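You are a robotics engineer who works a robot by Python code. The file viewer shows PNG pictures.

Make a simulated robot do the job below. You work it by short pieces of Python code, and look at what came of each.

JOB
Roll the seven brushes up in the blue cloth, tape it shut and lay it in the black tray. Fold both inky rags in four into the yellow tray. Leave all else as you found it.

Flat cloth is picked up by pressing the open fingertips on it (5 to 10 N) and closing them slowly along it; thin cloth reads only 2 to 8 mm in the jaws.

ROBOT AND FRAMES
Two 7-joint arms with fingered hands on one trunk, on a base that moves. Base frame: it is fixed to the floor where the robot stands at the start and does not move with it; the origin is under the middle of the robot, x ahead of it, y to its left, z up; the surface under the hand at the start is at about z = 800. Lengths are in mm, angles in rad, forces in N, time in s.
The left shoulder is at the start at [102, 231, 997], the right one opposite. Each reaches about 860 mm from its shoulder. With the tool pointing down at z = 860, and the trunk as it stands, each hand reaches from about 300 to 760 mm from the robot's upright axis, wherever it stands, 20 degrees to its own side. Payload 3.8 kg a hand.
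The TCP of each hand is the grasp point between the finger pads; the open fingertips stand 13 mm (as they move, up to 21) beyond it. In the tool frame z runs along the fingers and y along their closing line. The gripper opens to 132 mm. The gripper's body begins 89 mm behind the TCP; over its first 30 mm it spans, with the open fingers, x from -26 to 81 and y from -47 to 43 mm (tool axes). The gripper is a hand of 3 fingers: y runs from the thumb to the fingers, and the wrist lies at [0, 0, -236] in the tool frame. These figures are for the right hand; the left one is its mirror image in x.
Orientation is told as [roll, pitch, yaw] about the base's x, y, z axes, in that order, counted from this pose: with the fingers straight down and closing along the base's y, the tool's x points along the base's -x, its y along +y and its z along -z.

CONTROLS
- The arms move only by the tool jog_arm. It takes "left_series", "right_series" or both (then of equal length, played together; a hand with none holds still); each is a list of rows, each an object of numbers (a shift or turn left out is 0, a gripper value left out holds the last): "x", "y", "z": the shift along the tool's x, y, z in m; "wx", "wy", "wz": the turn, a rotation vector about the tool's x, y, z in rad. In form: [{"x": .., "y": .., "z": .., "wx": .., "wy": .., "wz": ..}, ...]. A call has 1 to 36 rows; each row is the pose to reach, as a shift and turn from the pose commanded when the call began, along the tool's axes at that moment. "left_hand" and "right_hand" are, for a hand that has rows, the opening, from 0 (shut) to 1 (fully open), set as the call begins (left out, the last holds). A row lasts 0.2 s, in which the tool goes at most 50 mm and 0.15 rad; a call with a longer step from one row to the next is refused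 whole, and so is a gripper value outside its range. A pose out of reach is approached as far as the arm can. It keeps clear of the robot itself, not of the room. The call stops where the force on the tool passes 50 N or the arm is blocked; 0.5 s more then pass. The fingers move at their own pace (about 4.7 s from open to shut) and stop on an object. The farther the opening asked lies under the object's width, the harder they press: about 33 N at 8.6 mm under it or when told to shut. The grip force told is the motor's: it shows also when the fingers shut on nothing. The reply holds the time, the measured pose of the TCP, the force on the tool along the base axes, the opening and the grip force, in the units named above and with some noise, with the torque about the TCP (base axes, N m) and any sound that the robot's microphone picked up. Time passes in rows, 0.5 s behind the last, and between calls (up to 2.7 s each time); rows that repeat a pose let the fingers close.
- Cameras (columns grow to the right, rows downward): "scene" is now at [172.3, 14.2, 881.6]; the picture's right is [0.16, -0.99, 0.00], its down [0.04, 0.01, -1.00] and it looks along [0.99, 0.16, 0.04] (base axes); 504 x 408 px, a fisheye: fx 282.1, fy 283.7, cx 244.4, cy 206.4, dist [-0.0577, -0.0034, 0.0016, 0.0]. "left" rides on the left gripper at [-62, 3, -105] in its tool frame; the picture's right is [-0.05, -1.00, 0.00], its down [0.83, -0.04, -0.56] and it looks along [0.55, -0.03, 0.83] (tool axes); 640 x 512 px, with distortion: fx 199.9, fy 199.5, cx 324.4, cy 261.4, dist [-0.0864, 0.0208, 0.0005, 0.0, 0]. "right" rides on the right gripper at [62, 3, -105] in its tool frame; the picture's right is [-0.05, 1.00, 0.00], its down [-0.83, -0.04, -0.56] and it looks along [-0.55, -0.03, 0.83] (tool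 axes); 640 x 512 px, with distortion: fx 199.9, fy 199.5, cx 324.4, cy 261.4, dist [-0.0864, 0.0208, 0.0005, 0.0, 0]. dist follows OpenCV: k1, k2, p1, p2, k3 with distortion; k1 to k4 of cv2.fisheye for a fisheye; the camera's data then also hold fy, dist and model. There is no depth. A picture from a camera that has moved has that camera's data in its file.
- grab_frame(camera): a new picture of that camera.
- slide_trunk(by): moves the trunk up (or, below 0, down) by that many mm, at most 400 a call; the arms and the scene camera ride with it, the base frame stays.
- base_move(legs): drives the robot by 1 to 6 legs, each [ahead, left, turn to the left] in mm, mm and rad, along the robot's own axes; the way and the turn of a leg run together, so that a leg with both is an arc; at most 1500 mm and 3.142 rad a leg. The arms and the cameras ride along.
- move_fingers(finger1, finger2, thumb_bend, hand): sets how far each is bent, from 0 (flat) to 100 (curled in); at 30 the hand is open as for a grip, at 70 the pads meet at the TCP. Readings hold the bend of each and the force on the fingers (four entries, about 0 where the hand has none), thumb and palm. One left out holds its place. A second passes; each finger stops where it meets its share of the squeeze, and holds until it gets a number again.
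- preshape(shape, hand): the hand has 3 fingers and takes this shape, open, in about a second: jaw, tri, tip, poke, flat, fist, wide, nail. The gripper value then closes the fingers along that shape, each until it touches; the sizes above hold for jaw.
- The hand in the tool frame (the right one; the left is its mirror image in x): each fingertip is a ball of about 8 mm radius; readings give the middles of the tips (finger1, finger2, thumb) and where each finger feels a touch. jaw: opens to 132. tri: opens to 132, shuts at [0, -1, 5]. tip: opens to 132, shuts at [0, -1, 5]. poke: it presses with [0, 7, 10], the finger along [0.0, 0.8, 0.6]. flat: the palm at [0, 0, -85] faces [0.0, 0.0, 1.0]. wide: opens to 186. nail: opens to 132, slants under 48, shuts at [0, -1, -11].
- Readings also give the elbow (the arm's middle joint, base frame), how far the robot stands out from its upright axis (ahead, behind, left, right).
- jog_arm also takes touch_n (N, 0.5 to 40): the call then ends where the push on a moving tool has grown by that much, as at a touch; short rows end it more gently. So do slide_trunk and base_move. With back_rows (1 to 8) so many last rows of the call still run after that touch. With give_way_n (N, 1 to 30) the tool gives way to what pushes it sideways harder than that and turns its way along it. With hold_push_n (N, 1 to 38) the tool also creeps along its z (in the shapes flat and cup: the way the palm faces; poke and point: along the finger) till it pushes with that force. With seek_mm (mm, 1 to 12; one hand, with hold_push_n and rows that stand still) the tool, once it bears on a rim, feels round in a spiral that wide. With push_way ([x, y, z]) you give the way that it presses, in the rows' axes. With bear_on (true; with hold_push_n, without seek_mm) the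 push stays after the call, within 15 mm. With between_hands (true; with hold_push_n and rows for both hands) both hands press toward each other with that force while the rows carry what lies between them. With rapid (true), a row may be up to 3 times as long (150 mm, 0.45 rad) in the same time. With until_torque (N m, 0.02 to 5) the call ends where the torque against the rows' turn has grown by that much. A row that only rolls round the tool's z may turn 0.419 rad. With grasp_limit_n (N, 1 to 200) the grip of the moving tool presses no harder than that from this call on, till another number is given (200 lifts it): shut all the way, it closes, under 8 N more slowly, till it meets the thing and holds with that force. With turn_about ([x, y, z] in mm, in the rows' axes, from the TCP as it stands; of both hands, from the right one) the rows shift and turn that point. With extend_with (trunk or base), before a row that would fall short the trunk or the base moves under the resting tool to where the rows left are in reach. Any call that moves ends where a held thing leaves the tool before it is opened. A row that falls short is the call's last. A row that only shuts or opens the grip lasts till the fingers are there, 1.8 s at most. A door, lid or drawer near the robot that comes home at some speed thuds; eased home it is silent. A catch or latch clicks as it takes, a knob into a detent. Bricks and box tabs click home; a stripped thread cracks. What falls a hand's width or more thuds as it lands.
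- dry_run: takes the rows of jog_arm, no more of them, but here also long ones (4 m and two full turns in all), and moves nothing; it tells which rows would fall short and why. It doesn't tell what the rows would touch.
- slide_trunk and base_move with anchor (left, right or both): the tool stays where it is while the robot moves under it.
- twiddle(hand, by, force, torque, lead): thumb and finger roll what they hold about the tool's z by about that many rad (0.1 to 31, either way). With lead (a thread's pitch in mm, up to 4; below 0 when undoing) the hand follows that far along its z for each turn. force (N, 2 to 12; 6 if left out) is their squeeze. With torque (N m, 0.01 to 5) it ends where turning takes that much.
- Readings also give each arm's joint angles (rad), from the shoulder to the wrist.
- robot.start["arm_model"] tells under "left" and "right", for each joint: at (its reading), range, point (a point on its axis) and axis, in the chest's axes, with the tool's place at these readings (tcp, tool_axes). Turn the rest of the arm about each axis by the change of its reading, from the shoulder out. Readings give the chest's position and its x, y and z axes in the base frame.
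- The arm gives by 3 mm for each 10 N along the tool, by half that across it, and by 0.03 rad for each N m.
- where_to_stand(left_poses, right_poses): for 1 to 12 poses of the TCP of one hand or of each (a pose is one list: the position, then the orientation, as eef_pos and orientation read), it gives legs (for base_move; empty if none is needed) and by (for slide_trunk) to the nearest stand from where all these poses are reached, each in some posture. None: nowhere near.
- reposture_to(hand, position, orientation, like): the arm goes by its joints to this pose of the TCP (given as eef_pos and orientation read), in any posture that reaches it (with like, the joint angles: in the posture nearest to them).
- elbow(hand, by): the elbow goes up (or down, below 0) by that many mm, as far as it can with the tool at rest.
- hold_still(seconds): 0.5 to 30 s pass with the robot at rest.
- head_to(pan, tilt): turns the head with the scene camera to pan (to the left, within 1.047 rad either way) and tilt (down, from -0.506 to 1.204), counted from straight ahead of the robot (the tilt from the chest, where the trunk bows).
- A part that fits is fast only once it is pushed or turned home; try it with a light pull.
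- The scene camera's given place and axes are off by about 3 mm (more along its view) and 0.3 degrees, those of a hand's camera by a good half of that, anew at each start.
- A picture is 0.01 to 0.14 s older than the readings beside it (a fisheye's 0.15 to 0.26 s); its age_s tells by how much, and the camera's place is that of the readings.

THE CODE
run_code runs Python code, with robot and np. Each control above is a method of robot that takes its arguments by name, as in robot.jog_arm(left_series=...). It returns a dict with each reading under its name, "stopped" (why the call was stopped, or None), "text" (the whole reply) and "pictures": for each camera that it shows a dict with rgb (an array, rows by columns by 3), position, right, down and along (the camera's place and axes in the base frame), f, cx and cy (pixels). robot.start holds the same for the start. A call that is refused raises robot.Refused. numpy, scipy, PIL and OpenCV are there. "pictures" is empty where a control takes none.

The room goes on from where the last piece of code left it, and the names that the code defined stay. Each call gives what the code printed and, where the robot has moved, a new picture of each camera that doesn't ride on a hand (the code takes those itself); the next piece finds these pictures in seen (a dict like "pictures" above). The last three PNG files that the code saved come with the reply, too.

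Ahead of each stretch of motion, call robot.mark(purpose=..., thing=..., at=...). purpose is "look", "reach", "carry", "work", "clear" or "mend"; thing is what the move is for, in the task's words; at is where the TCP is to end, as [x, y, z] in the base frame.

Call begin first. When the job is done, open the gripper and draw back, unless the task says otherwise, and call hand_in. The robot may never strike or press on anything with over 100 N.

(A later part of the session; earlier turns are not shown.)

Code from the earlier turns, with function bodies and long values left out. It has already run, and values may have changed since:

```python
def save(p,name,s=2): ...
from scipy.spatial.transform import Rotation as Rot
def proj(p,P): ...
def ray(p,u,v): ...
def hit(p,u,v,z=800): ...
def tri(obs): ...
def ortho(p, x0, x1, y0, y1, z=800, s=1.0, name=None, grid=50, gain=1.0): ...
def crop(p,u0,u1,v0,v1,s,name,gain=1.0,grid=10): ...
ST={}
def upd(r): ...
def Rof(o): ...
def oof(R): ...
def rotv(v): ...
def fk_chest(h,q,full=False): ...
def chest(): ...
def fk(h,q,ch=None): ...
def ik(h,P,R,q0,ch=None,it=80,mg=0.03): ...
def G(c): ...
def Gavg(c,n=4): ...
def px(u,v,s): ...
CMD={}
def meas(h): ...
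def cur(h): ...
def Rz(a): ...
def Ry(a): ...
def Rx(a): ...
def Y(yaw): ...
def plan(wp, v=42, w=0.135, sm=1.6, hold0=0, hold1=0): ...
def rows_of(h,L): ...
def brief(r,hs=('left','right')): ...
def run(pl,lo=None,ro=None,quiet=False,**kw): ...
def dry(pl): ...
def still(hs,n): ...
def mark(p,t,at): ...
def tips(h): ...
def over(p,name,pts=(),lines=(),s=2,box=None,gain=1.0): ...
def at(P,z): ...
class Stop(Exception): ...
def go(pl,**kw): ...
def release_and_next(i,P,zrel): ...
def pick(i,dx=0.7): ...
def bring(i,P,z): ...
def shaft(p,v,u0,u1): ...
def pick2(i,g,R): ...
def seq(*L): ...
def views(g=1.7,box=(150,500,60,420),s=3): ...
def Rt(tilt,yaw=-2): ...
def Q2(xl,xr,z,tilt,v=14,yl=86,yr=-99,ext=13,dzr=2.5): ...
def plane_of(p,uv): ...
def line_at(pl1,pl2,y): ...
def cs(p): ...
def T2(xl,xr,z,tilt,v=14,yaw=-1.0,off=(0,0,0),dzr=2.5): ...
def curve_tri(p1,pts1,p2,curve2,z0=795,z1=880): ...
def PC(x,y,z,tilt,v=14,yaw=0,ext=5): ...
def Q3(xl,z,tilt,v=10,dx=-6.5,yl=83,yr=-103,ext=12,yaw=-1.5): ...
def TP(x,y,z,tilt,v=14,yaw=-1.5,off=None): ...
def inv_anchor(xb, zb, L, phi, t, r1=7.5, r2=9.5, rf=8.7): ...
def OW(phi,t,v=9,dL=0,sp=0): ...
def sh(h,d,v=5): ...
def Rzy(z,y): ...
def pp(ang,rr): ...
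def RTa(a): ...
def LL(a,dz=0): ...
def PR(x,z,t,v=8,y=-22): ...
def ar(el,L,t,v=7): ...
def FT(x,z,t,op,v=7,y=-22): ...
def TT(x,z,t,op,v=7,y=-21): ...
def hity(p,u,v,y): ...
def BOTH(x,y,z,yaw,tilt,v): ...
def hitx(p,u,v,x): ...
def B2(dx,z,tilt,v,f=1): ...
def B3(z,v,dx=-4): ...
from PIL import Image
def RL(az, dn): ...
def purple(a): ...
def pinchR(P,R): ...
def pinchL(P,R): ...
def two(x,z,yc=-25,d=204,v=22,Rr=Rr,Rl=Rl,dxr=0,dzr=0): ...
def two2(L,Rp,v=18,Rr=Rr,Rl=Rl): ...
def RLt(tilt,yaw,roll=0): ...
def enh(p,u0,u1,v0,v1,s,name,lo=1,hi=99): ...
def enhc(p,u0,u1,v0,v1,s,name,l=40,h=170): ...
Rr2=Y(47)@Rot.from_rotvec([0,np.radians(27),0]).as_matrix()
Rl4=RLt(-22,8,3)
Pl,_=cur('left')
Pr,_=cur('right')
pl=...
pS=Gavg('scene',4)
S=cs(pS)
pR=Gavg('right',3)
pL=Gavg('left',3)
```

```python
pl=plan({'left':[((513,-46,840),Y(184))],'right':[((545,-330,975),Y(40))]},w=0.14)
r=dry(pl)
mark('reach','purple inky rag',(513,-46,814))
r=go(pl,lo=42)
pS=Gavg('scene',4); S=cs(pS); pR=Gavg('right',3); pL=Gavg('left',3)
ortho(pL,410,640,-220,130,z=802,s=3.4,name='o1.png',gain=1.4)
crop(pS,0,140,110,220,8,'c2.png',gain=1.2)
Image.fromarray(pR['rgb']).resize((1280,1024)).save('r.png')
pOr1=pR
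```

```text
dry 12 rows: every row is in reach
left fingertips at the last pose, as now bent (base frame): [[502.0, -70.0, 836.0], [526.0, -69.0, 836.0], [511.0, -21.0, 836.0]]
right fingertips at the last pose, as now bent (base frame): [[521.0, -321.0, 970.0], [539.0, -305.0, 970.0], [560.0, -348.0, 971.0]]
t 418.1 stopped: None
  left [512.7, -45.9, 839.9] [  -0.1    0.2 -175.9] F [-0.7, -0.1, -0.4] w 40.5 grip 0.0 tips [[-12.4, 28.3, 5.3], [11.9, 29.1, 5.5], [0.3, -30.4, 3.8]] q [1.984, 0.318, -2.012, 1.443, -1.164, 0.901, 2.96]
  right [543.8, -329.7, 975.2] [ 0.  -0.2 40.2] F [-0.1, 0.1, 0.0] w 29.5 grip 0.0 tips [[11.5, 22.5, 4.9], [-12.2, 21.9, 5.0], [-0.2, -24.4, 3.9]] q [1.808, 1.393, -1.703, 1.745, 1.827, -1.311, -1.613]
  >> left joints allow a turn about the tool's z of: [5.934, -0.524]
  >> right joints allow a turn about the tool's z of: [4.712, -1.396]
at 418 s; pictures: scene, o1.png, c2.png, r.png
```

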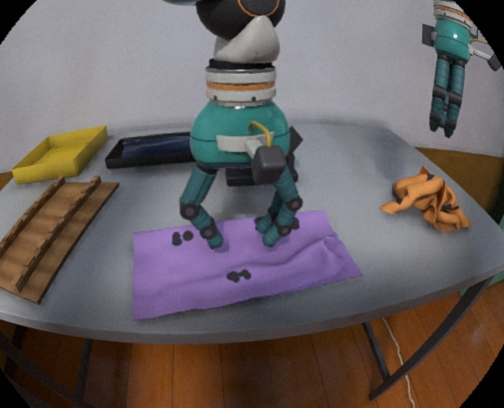

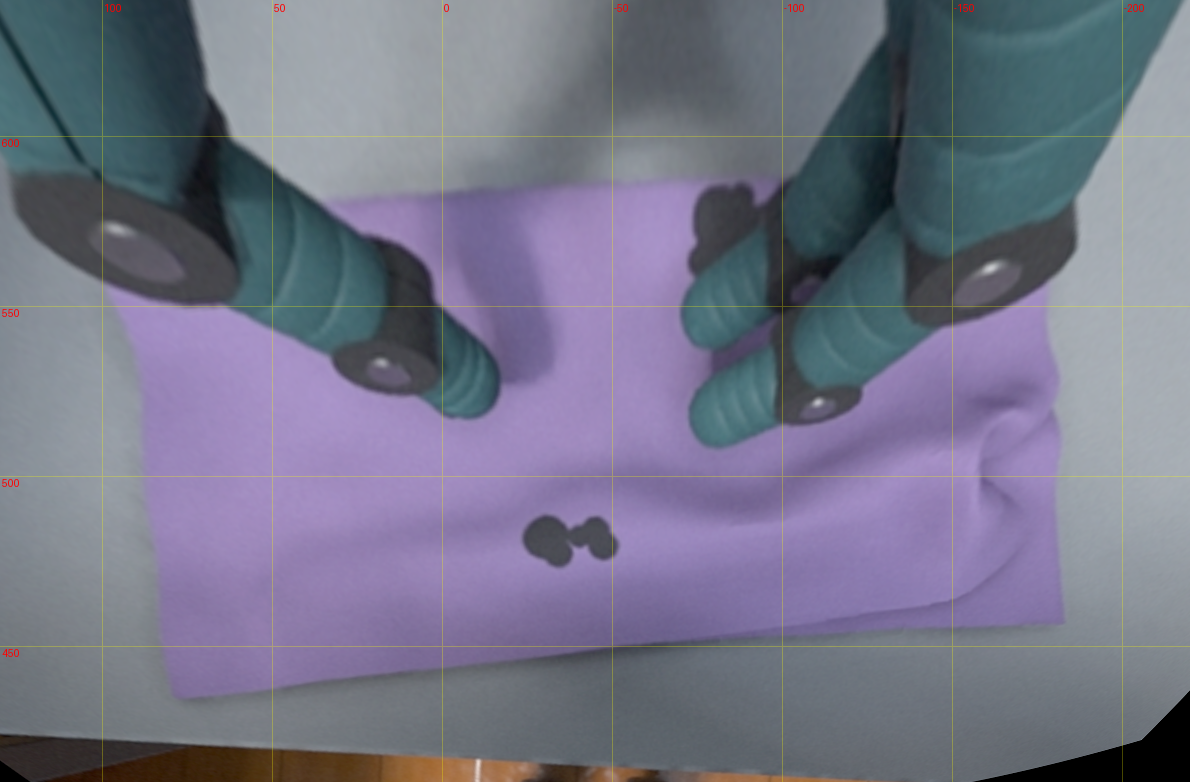

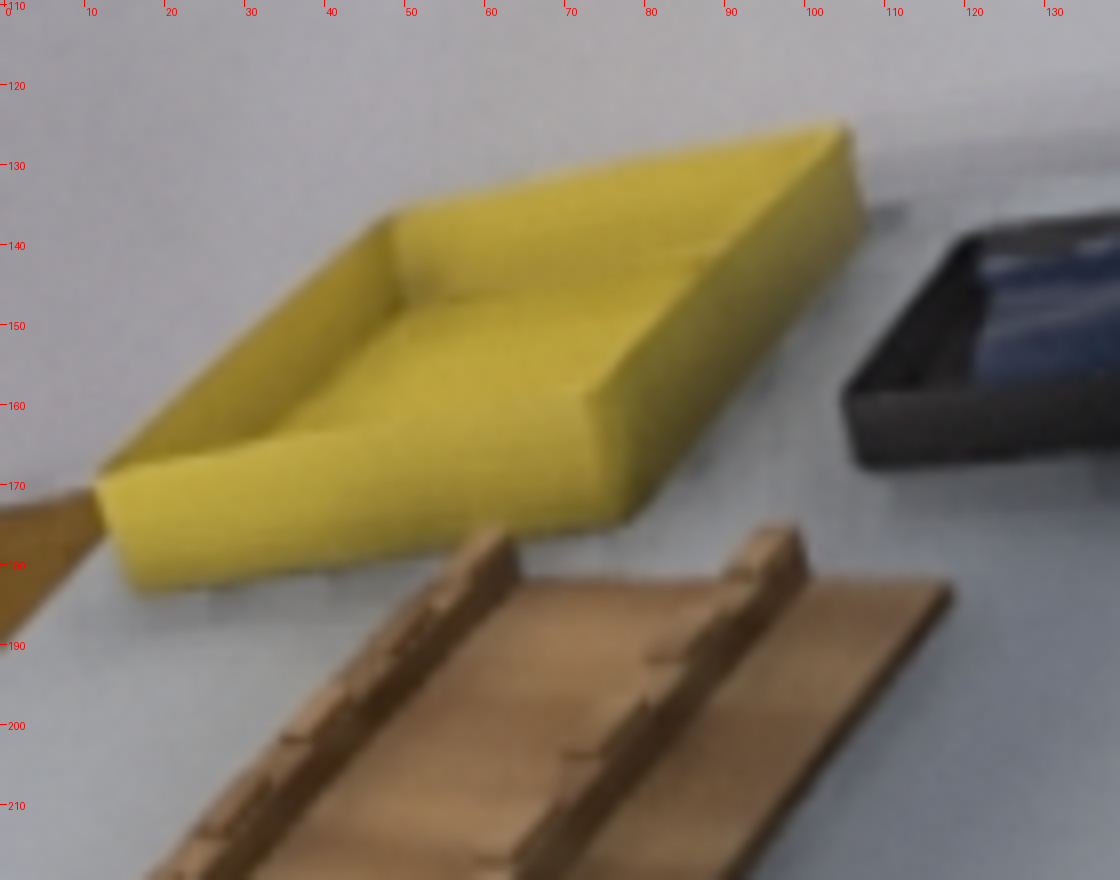

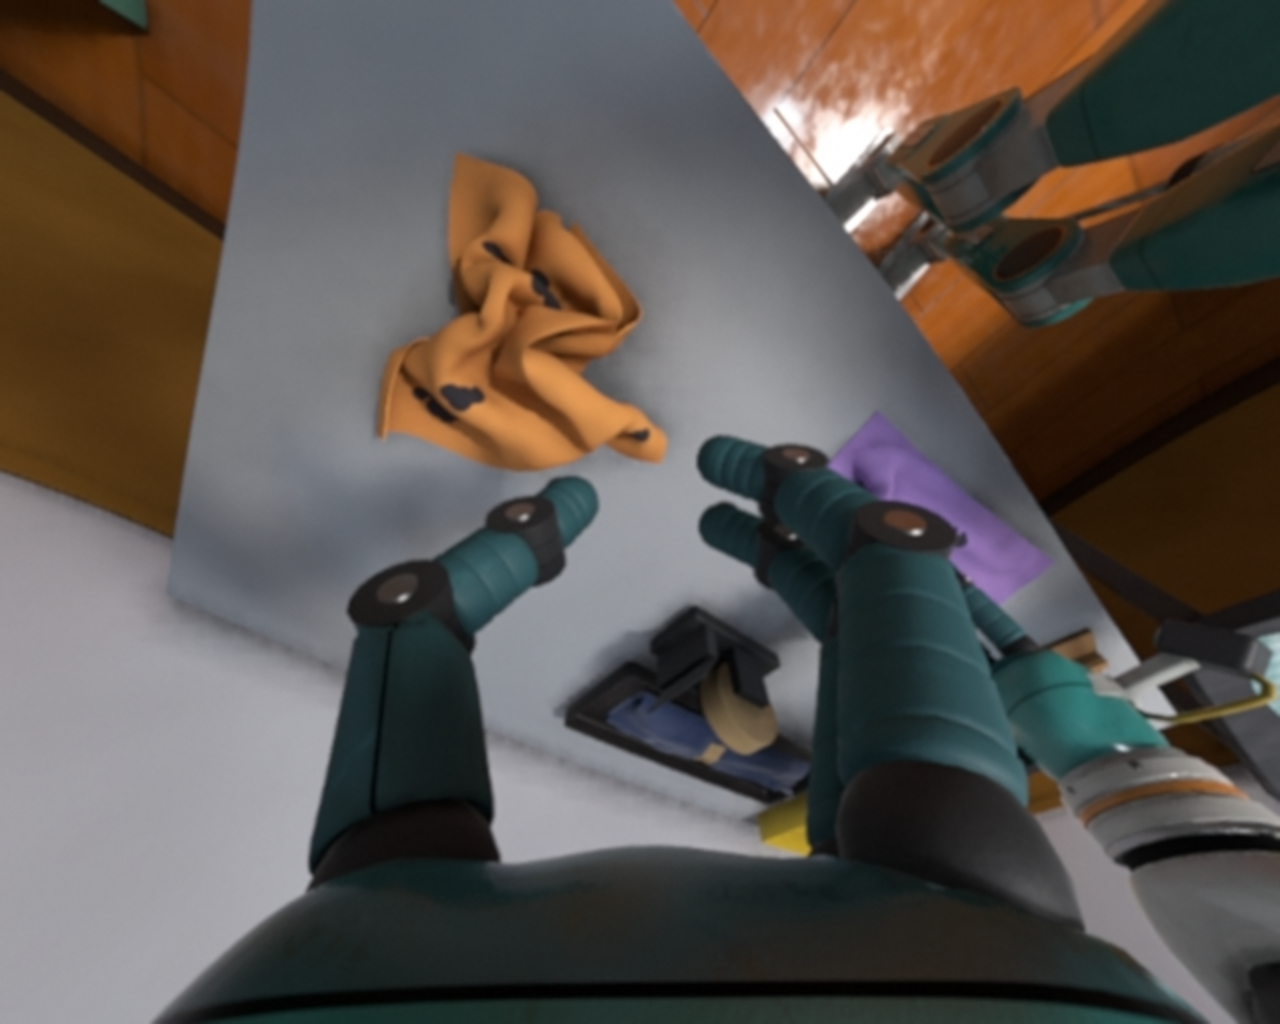

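```python
for uv in [(17,184),(77,175),(107.5,138)]: print('base',hit(S,*uv,799.5).round())
for z in (835,840,845):
    print(z,[hit(S,*uv,z)[:2].round() for uv in [(11.5,169),(73,158),(105.5,124.5),(48,136)]])
print('inner floor',[hit(S,*uv,803)[:2].round() for uv in [(50,148),(88,142),(34,164)]])
for uv in [(20,386),(119,183)]: print(hit(S,*uv,805).round())
def pose(P,R): return [float(x) for x in P]+[float(x) for x in oof(R)]
for yc in (320,440):
    print(robot.where_to_stand(left_poses=[pose((885,yc,825),Y(175)),pose((885,760-yc,960),Y(175))]))
```

```text
base [810. 486. 800.]
base [801. 280. 800.]
base [1026.  269.  800.]
835 [array([832., 508.]), array([817., 287.]), array([1050.,  276.]), array([1059.,  500.])]
840 [array([818., 496.]), array([804., 280.]), array([1031.,  269.]), array([1041.,  488.])]
845 [array([805., 483.]), array([791., 273.]), array([1012.,  262.]), array([1022.,  475.])]
inner floor [array([1027.,  483.]), array([1009.,  328.]), array([915., 484.])]
[329. 212. 805.]
[727. 153. 805.]
{'stopped': None, 'text': 'legs: [[300.0, 75.0, 0.0]]\nby: 0.0', 'legs': [[300.0, 75.0, 0.0]], 'by': 0.0, 'pictures': {}}
{'stopped': None, 'text': 'legs: [[225.0, 0.0, 0.0], [0.0, 0.0, -0.262]]\nby: -100.0', 'legs': [[225.0, 0.0, 0.0], [0.0, 0.0, -0.262]], 'by': -100.0, 'pictures': {}}
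at 418 s; pictures: scene
```

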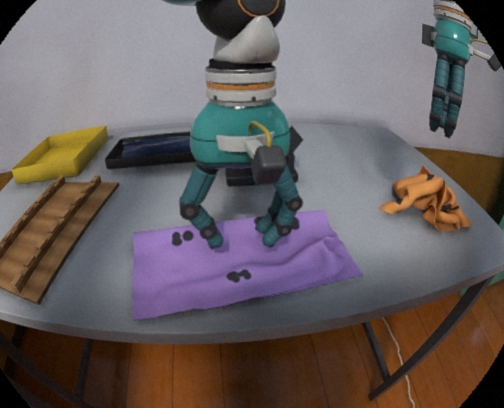

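```python
mark('reach','purple inky rag',(514,-46.5,814))
r=go(plan({'left':[((514,-46.5,826),Y(184),12),((514,-46.5,817),Y(184),6)]}),quiet=True)
r=run(still(['left'],3),hold_push_n=7)
r=run(still(['left'],7),lo=0,hold_push_n=7,grasp_limit_n=15)
pS=Gavg('scene',3); S=cs(pS); pL=Gavg('left',3)
ortho(pL,410,640,-220,130,z=802,s=3.4,name='o1.png',gain=1.4)
enhc(pS,110,390,190,330,4,'c2.png',30,190)
```

```text
t 420.3 stopped: None
  left [513.9, -46.7, 813.4] [   0.     0.4 -176. ] F [-2.4, 0.3, 9.4] w 41.4 grip 0.0 tips [[-12.4, 28.3, 5.3], [11.9, 29.1, 5.5], [0.3, -30.4, 3.8]] q [1.934, 0.279, -2.035, 1.396, -1.187, 0.871, 2.955]
  >> left_mean force: [-1.11, -0.17, 3.38]
  >> right_mean force: [0.02, 0.2, -0.03]
  >> left joints allow a turn about the tool's z of: [5.934, -0.524]
t 424.9 stopped: None
  left [514.7, -47.4, 813.4] [   0.     0.2 -175.9] F [-0.7, 0.2, 6.7] w 0.0 grip 14.9 tips [[-12.1, 5.6, 4.2], [12.0, 6.1, 4.9], [0.1, -8.5, 3.9]] q [1.932, 0.279, -2.032, 1.389, -1.183, 0.876, 2.948]
  >> left_mean force: [-0.79, -0.58, 7.01]
  >> right_mean force: [-0.15, 0.23, 0.02]
  >> left joints allow a turn about the tool's z of: [5.934, -0.524]
at 425 s; pictures: scene, o1.png, c2.png
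```

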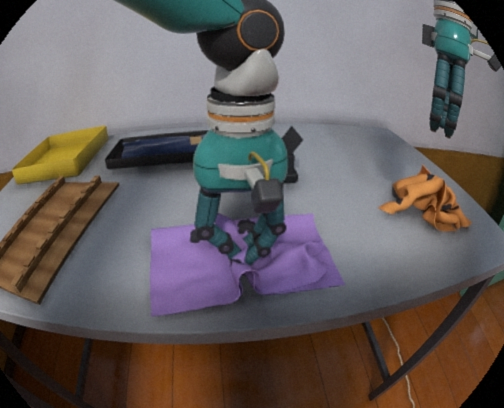

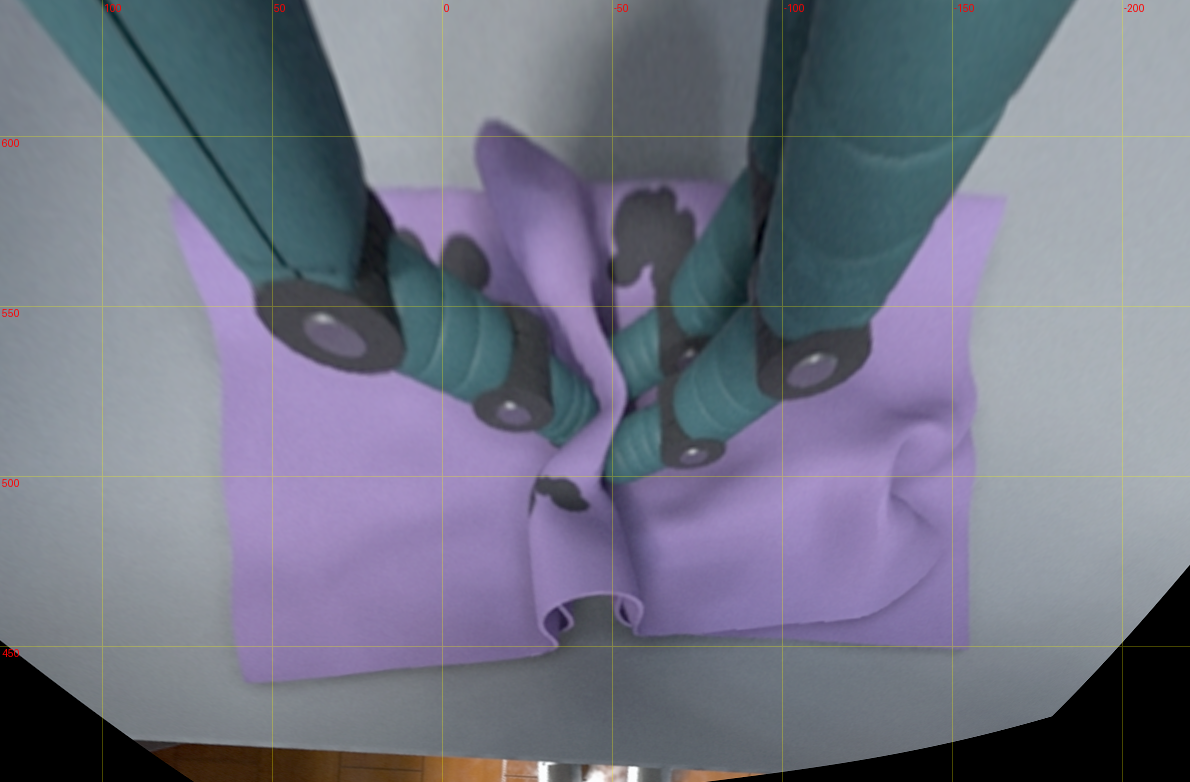

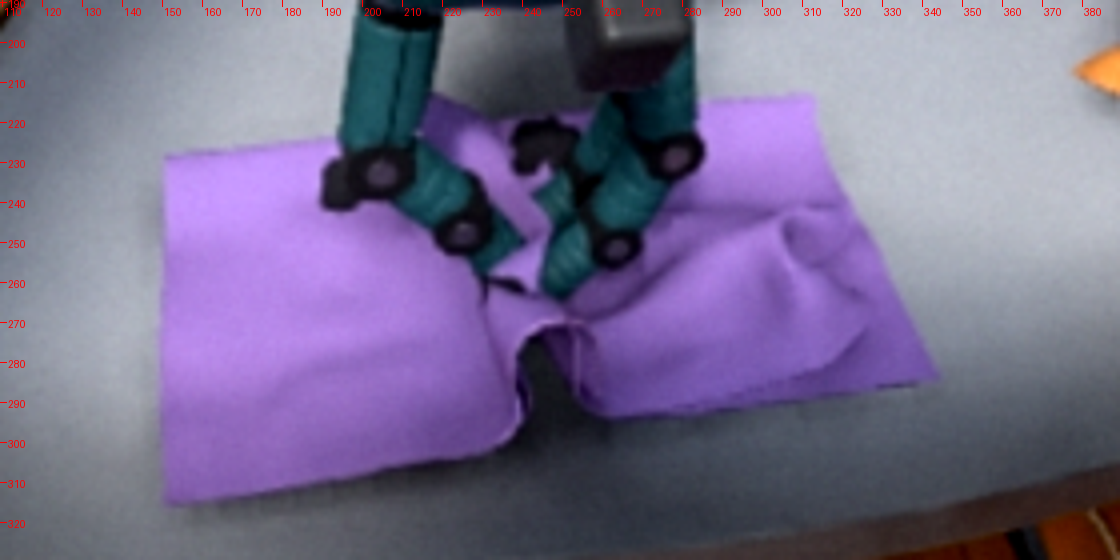

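```python
mark('work','purple inky rag',(530,-20,990))
r=go(plan({'left':[((514.5,-47,835),Y(184),10),((516,-46,940),Y(184),24),((535,-15,995),Y(182),24)]},sm=2.5))
pS=Gavg('scene',2); S=cs(pS); pL=Gavg('left',2); pR=G('right')
enhc(pS,130,330,40,260,4,'c2.png',30,200)
enhc(pL,230,420,140,330,5,'c1.png',20,190)
Image.fromarray(pR['rgb']).resize((960,768)).save('r.png')
```

```text
t 427.6 stopped: None
  left [534.5, -14.0, 992.1] [   0.1   -0.2 -178.1] F [-0.6, -0.4, -0.4] w 0.0 grip 15.0 tips [[-12.1, 5.6, 4.2], [12.1, 4.7, 5.2], [0.1, -8.5, 3.9]] q [2.171, 0.552, -1.878, 1.503, -1.007, 1.152, 2.772]
  >> left joints allow a turn about the tool's z of: [5.934, -0.698]
at 428 s; pictures: scene, c2.png, c1.png, r.png
```

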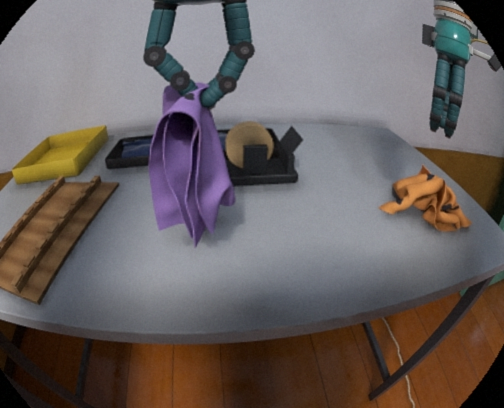

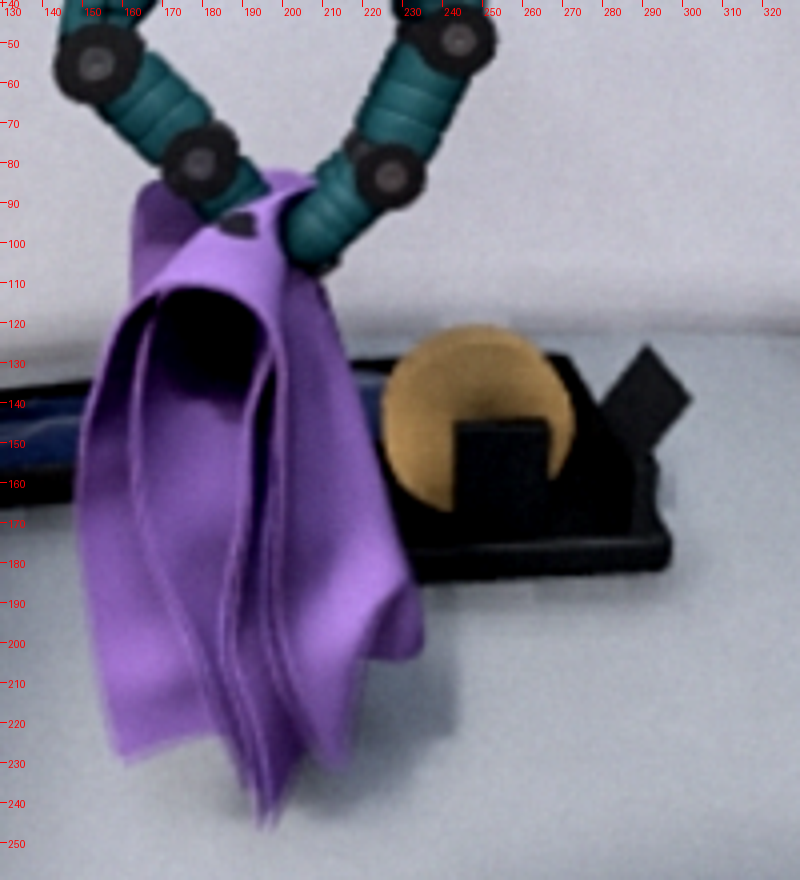

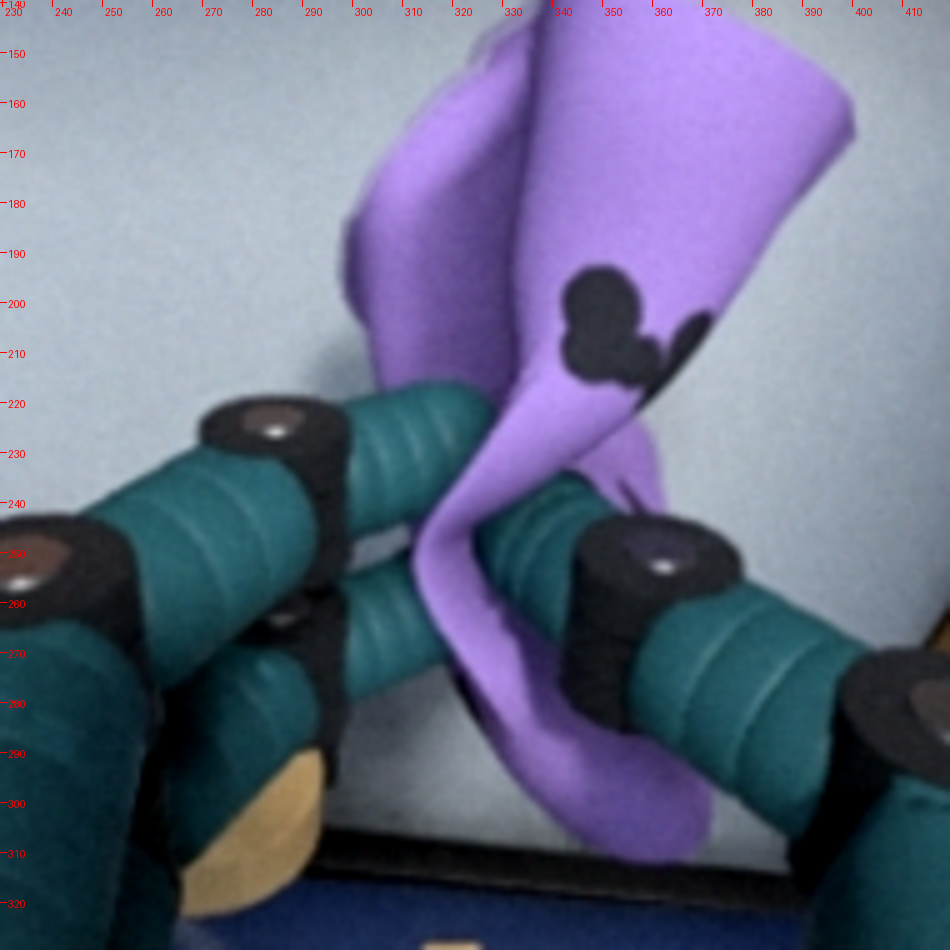

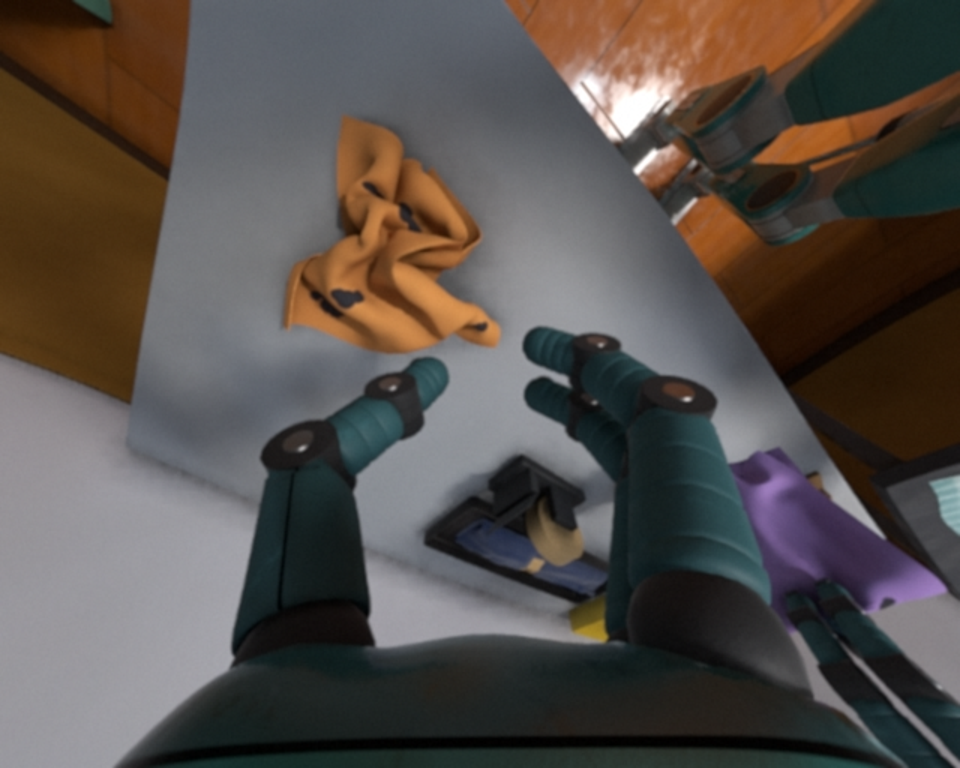

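```python
mark('carry','purple inky rag',(720,41,992))
r=upd(robot.base_move(legs=[[186,55,0]])); CMD.clear(); brief(r)
r=upd(robot.head_to(pan=0.5,tilt=0.5))
print(ST['chest position'],ST['chest axes'])
pS=Gavg('scene',3); S=cs(pS); pL=Gavg('left',2)
Image.fromarray(pS['rgb']).resize((1008,816)).save('s.png')
Image.fromarray(pL['rgb']).resize((1280,1024)).save('l.png')
```

```text
t 430.8 stopped: None
  left [721.6, 38.0, 991.8] [   0.    -0.1 -178.3] F [-0.5, 0.0, -0.3] w 0.0 grip 15.0 tips [[-12.1, 5.6, 4.2], [12.1, 4.7, 5.2], [0.1, -8.5, 3.9]] q [2.171, 0.552, -1.88, 1.503, -1.007, 1.152, 2.773]
  right [730.3, -277.9, 975.7] [-0.1 -0.2 40. ] F [-0.2, 0.0, 0.2] w 29.5 grip 0.0 tips [[11.5, 22.5, 4.9], [-12.2, 21.9, 5.0], [-0.2, -24.4, 3.9]] q [1.808, 1.391, -1.703, 1.745, 1.827, -1.312, -1.613]
[255.0, 54.0, 1176.5] [[0.9862, -0.0052, -0.1652], [0.0053, 1.0, 0.0], [0.1652, -0.0009, 0.9863]]
at 432 s; pictures: scene, s.png, l.png
```

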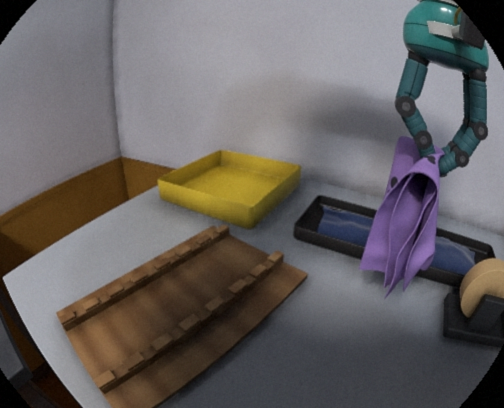

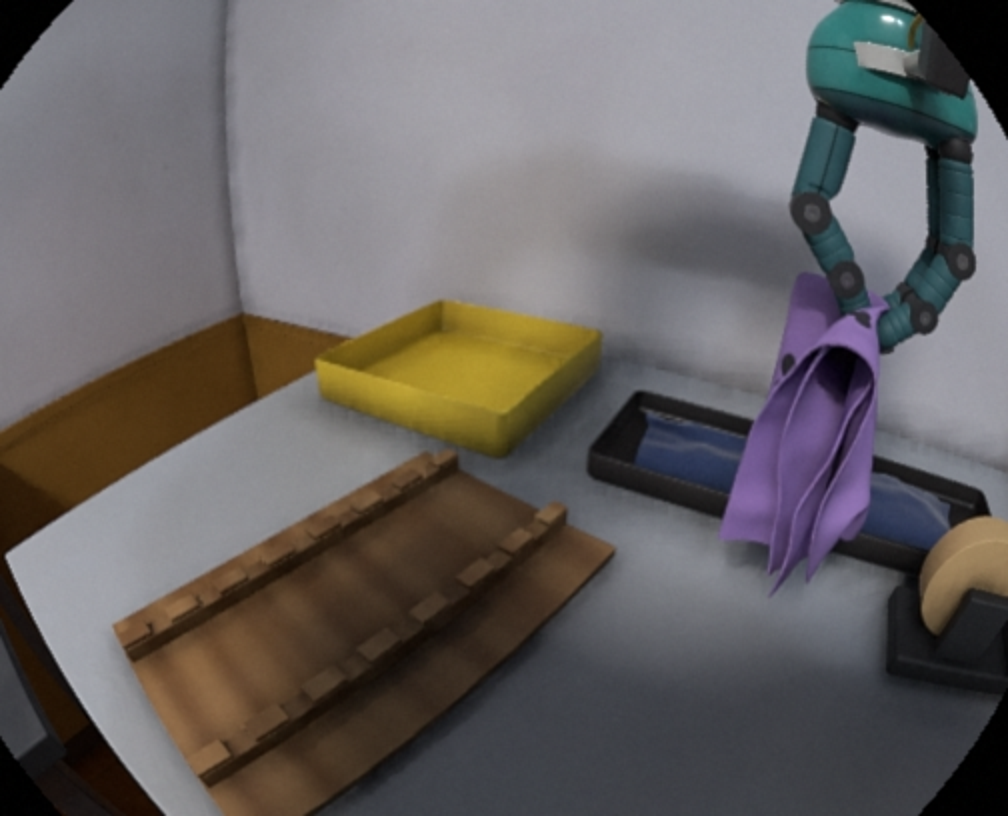

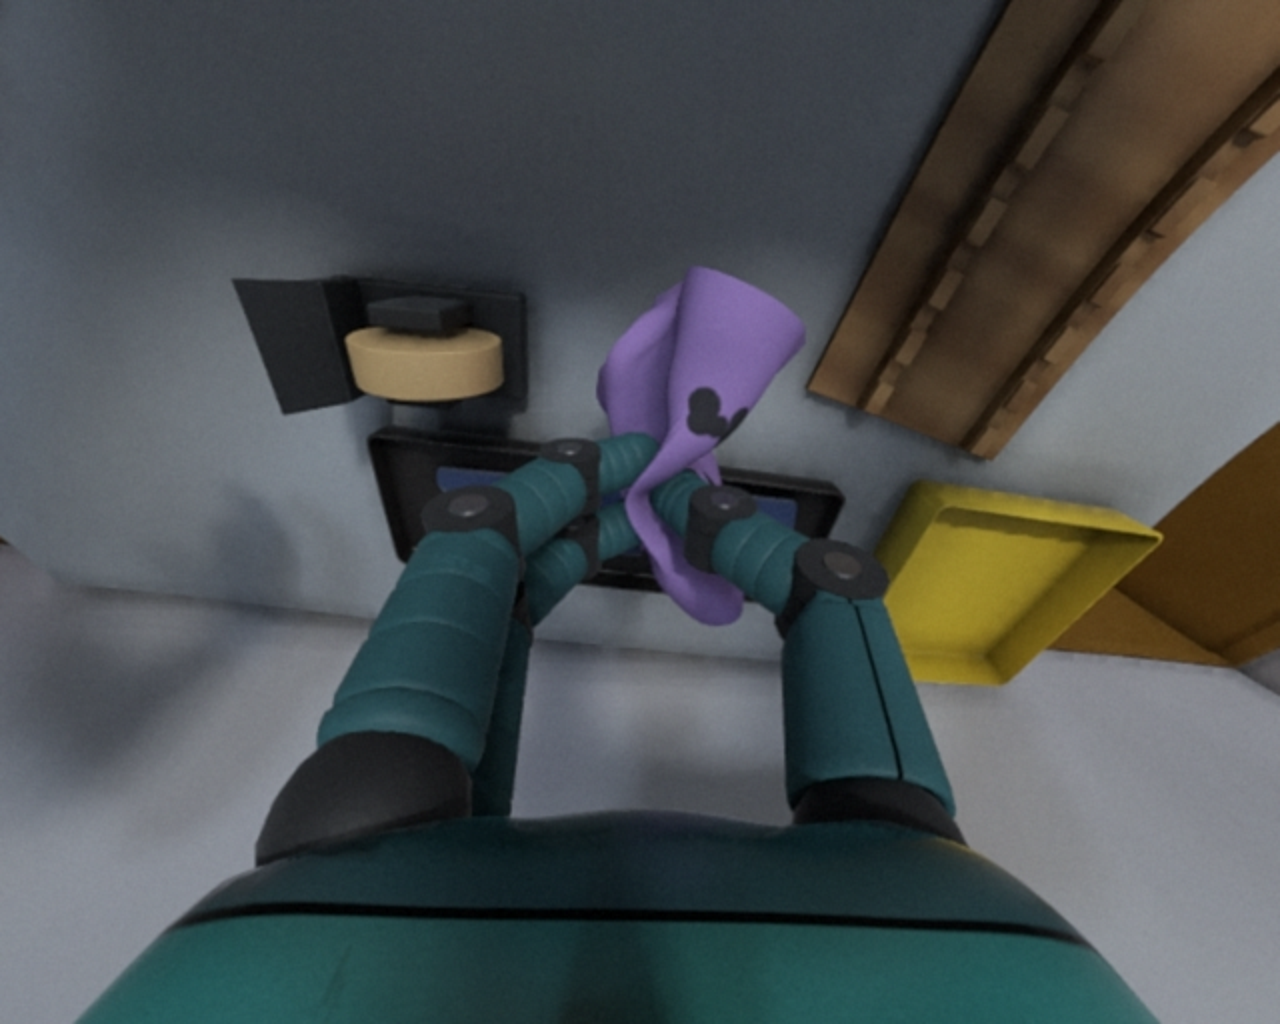

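```python
crop(pS,150,310,140,235,7,'c2.png',gain=1.1)
crop(pL,425,590,230,350,7,'c1.png',gain=1.1)
print('near right rim',tri([(S,250,206),(pL,470,253)]))
print('near left rim',tri([(S,157.5,180),(pL,580,268.5)]))
print('far left rim',tri([(S,221,150),(pL,501,342)]))
print('near right base',tri([(S,250,228),(pL,459,240.5)]))
for z in (841,844): print([hit(S,*uv,z)[:2].round() for uv in [(157.5,180),(250,206),(300.5,166),(221,150)]])
print('black',[hit(S,*uv,826)[:2].round() for uv in [(294,225),(320,196)]])
print('tipL',tri([(S,361,270),(pL,358,225)]))
for uv,x in [((361,270),715),((385,298),660),((404,291),665),((428,268),780)]: print(hitx(S,*uv,x).round())
```

```text
near right rim (array([795.05196689, 270.97746284, 843.02997052]), array([0.7, 0.7]))
near left rim (array([806.614864  , 483.50275686, 842.6055831 ]), array([1., 1.]))
far left rim (array([1012.26571016,  464.00186328,  846.35649199]), array([0.3, 0.3]))
near right base (array([791.29872544, 269.99061623, 806.95266177]), array([1.3, 1.3]))
[array([808., 484.]), array([799., 274.]), array([1014.,  260.]), array([1027.,  474.])]
[array([803., 479.]), array([794., 271.]), array([1006.,  257.]), array([1019.,  469.])]
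black [array([802., 200.]), array([920., 189.])]
tipL (array([780.640419  ,  89.6710379 , 798.98794567]), array([8., 8.]))
[715.  85. 846.]
[660.  54. 864.]
[665.  37. 874.]
[780. -16. 828.]
at 432 s; pictures: c2.png, c1.png
```

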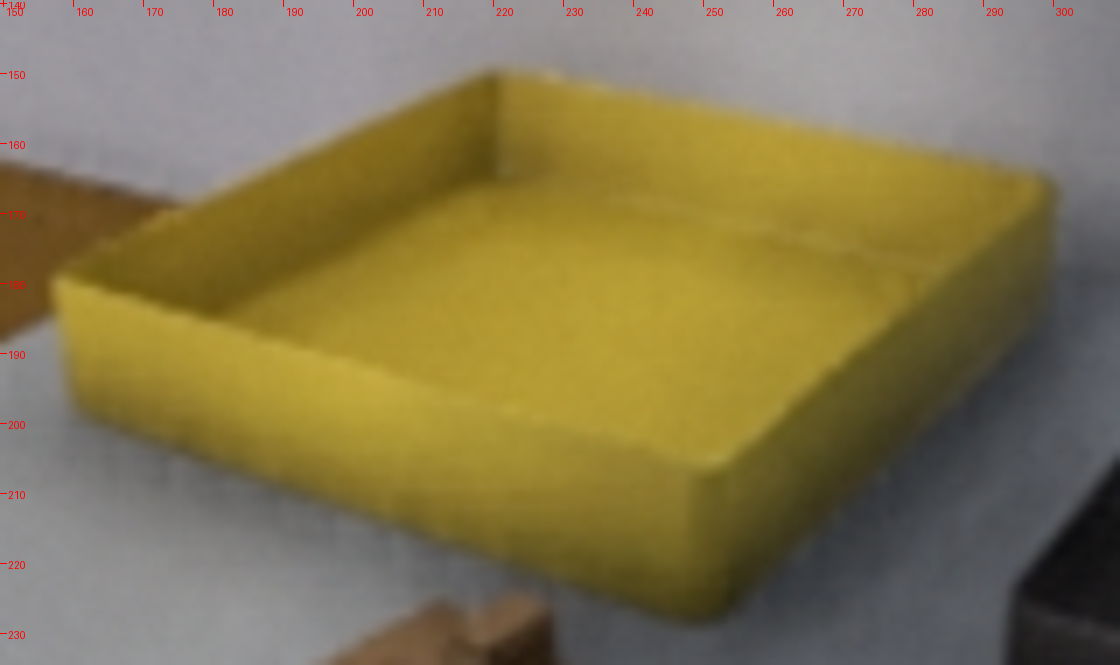

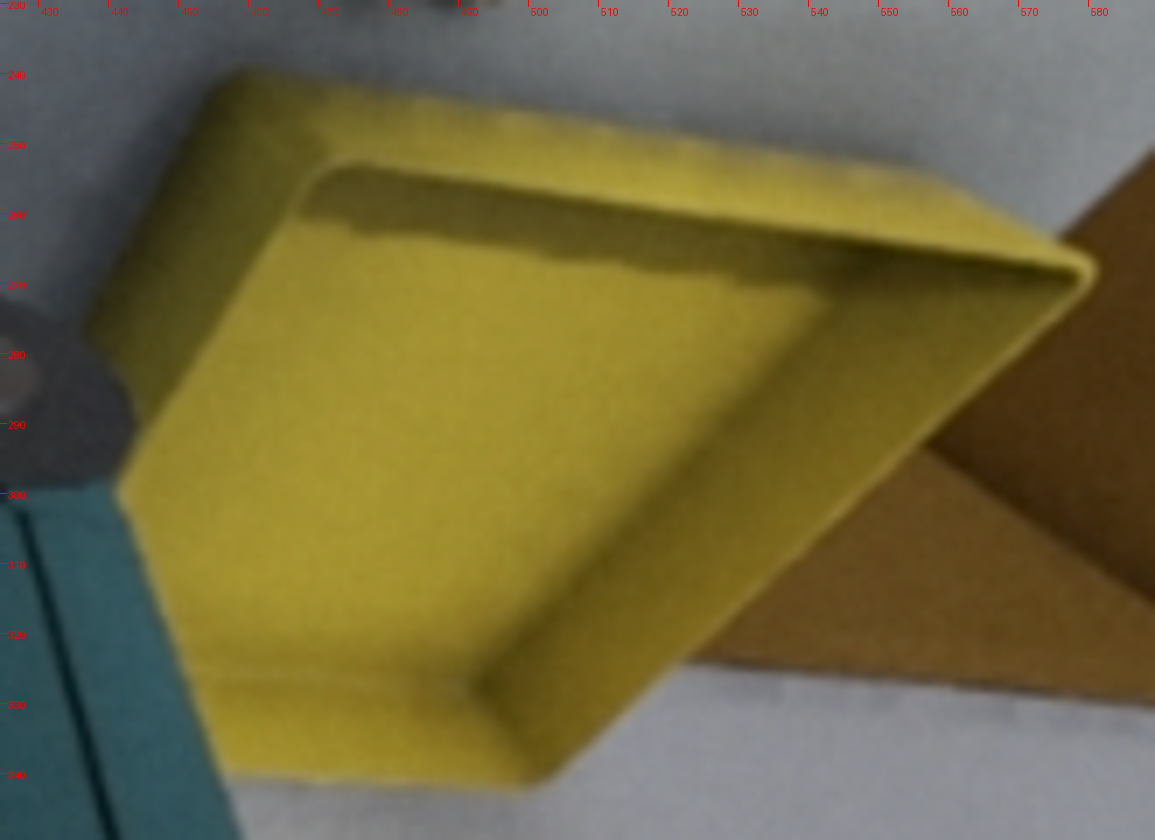

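```python
def RT(t): return Ry(t)@Y(176.5)
print(RT(-6)[:,2])
WP=[((845,130,990),RT(-4),34),((878,210,962),RT(-6),26),((881,268,925),RT(-5),20),((884,315,882),RT(-4),20),((887,380,862),RT(-4),20),((890,430,846),RT(-4),16)]
pl=plan({'left':WP},sm=2)
r=dry(pl)
```

```text
[ 0.10452846  0.         -0.9945219 ]
dry 24 rows: every row is in reach
left fingertips at the last pose, as now bent (base frame): [[878.0, 426.0, 840.0], [902.0, 424.0, 842.0], [891.0, 439.0, 842.0]]
at 432 s; pictures: scene
```

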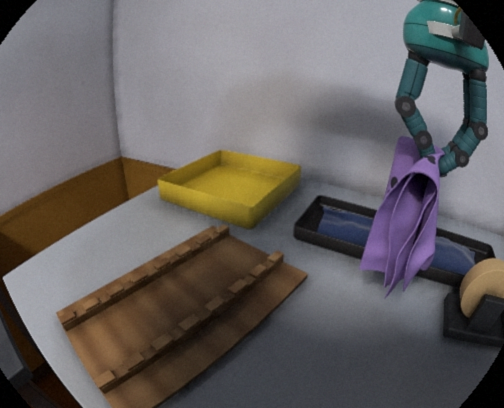

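```python
mark('carry','purple inky rag',(890,430,830))
r=go(plan({'left':WP[:2]+[((882,285,908),RT(-5),20)]},sm=2.5))
pS=Gavg('scene',2); S=cs(pS); pL=Gavg('left',2)
crop(pS,170,350,80,240,6,'c2.png',gain=1.1)
crop(pL,130,480,100,360,3,'c1.png',gain=1.1)
```

```text
t 436.1 stopped: None
  left [882.0, 284.7, 908.3] [ -0.4   5.1 176.5] F [-0.4, -0.1, -0.3] w 0.0 grip 14.9 tips [[-12.1, 5.6, 4.2], [12.1, 4.7, 5.2], [0.1, -8.5, 3.9]] q [1.813, 0.806, -1.92, 1.07, -1.136, 1.11, 2.028]
  >> left joints allow a turn about the tool's z of: [5.061, -1.047]
at 436 s; pictures: scene, c2.png, c1.png
```

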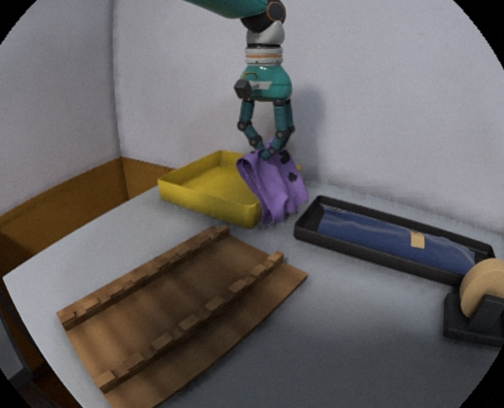

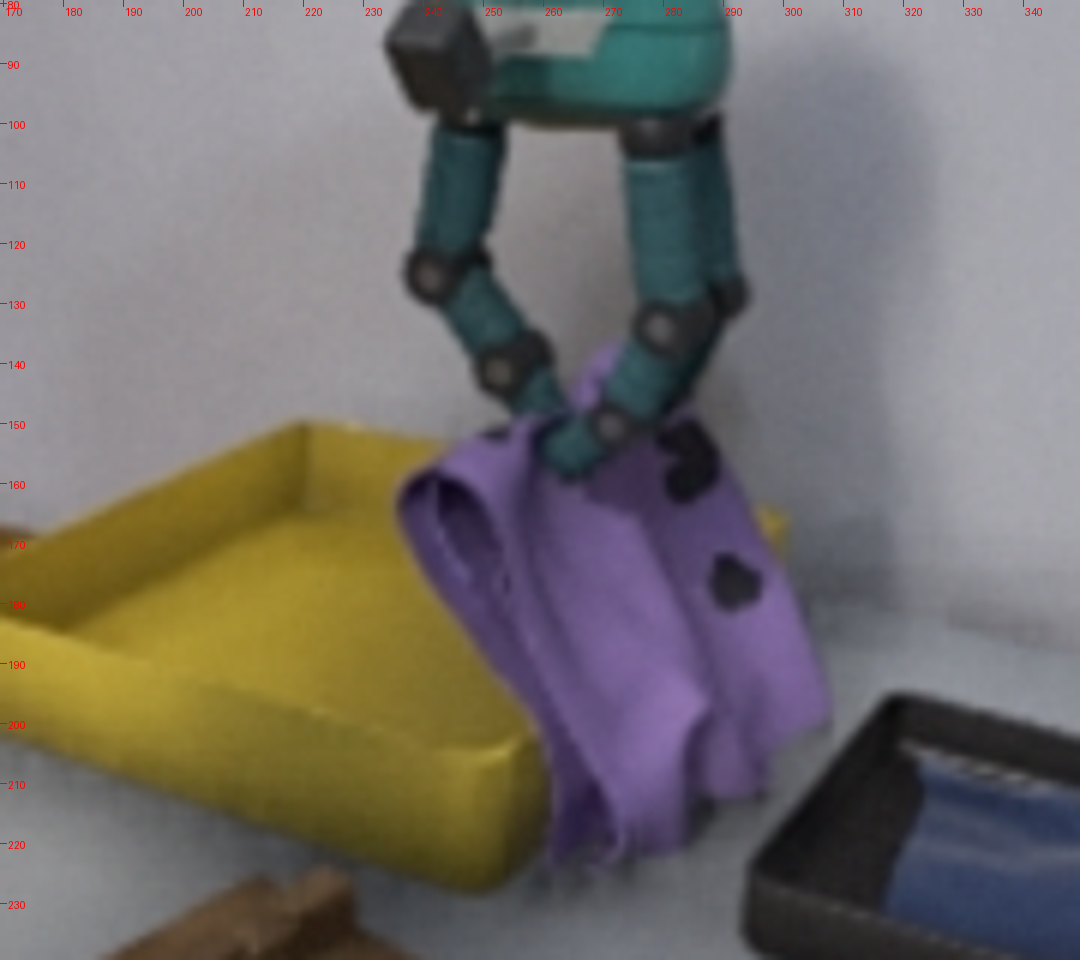

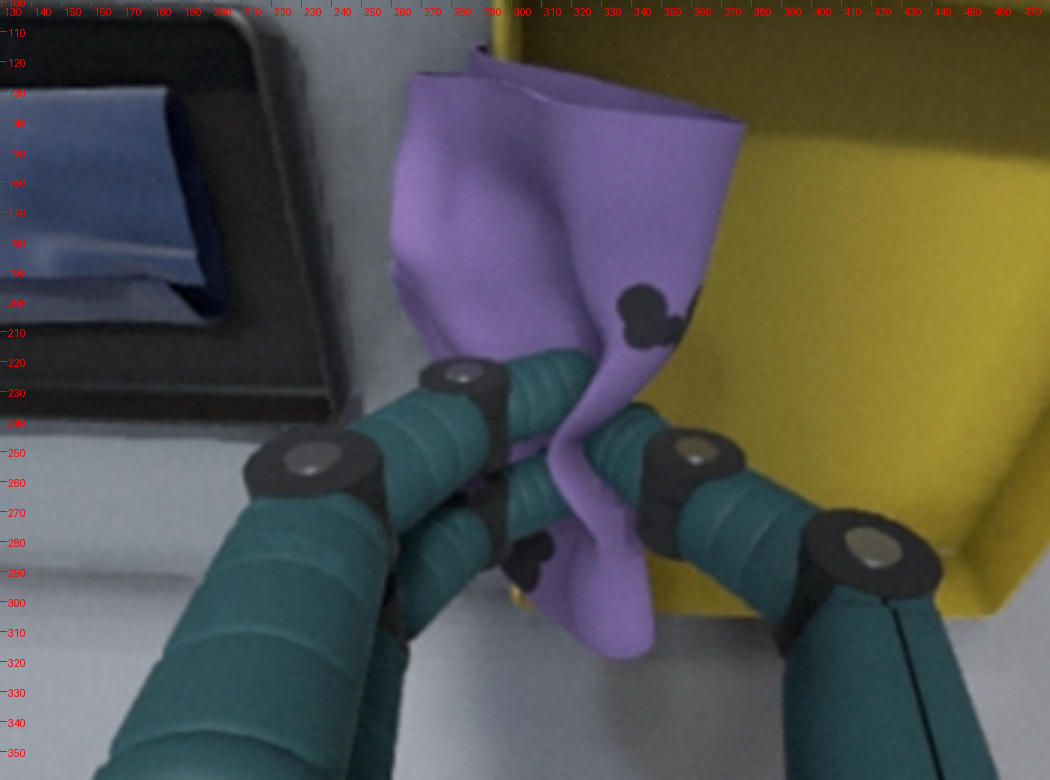

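```python
r=go(plan({'left':[((886,322,880),RT(-4),18),((890,385,860),RT(-4),18),((893,432,842),RT(-4),16)]},sm=2))
pS=Gavg('scene',2); S=cs(pS); pL=Gavg('left',2)
crop(pS,140,320,100,240,6,'c2.png',gain=1.1)
ortho(pL,780,1030,240,500,z=806,s=4,name='o1.png',gain=1.2)
```

```text
t 438.8 stopped: None
  left [892.5, 432.3, 842.3] [ -0.2   4.1 176.4] F [-0.8, -0.5, -0.4] w 0.0 grip 15.1 tips [[-12.1, 5.6, 4.2], [12.1, 4.7, 5.2], [0.1, -8.5, 3.9]] q [1.566, 0.843, -1.847, 0.688, -1.068, 1.126, 1.585]
  >> left joints allow a turn about the tool's z of: [4.538, -1.396]
at 439 s; pictures: scene, c2.png, o1.png
```

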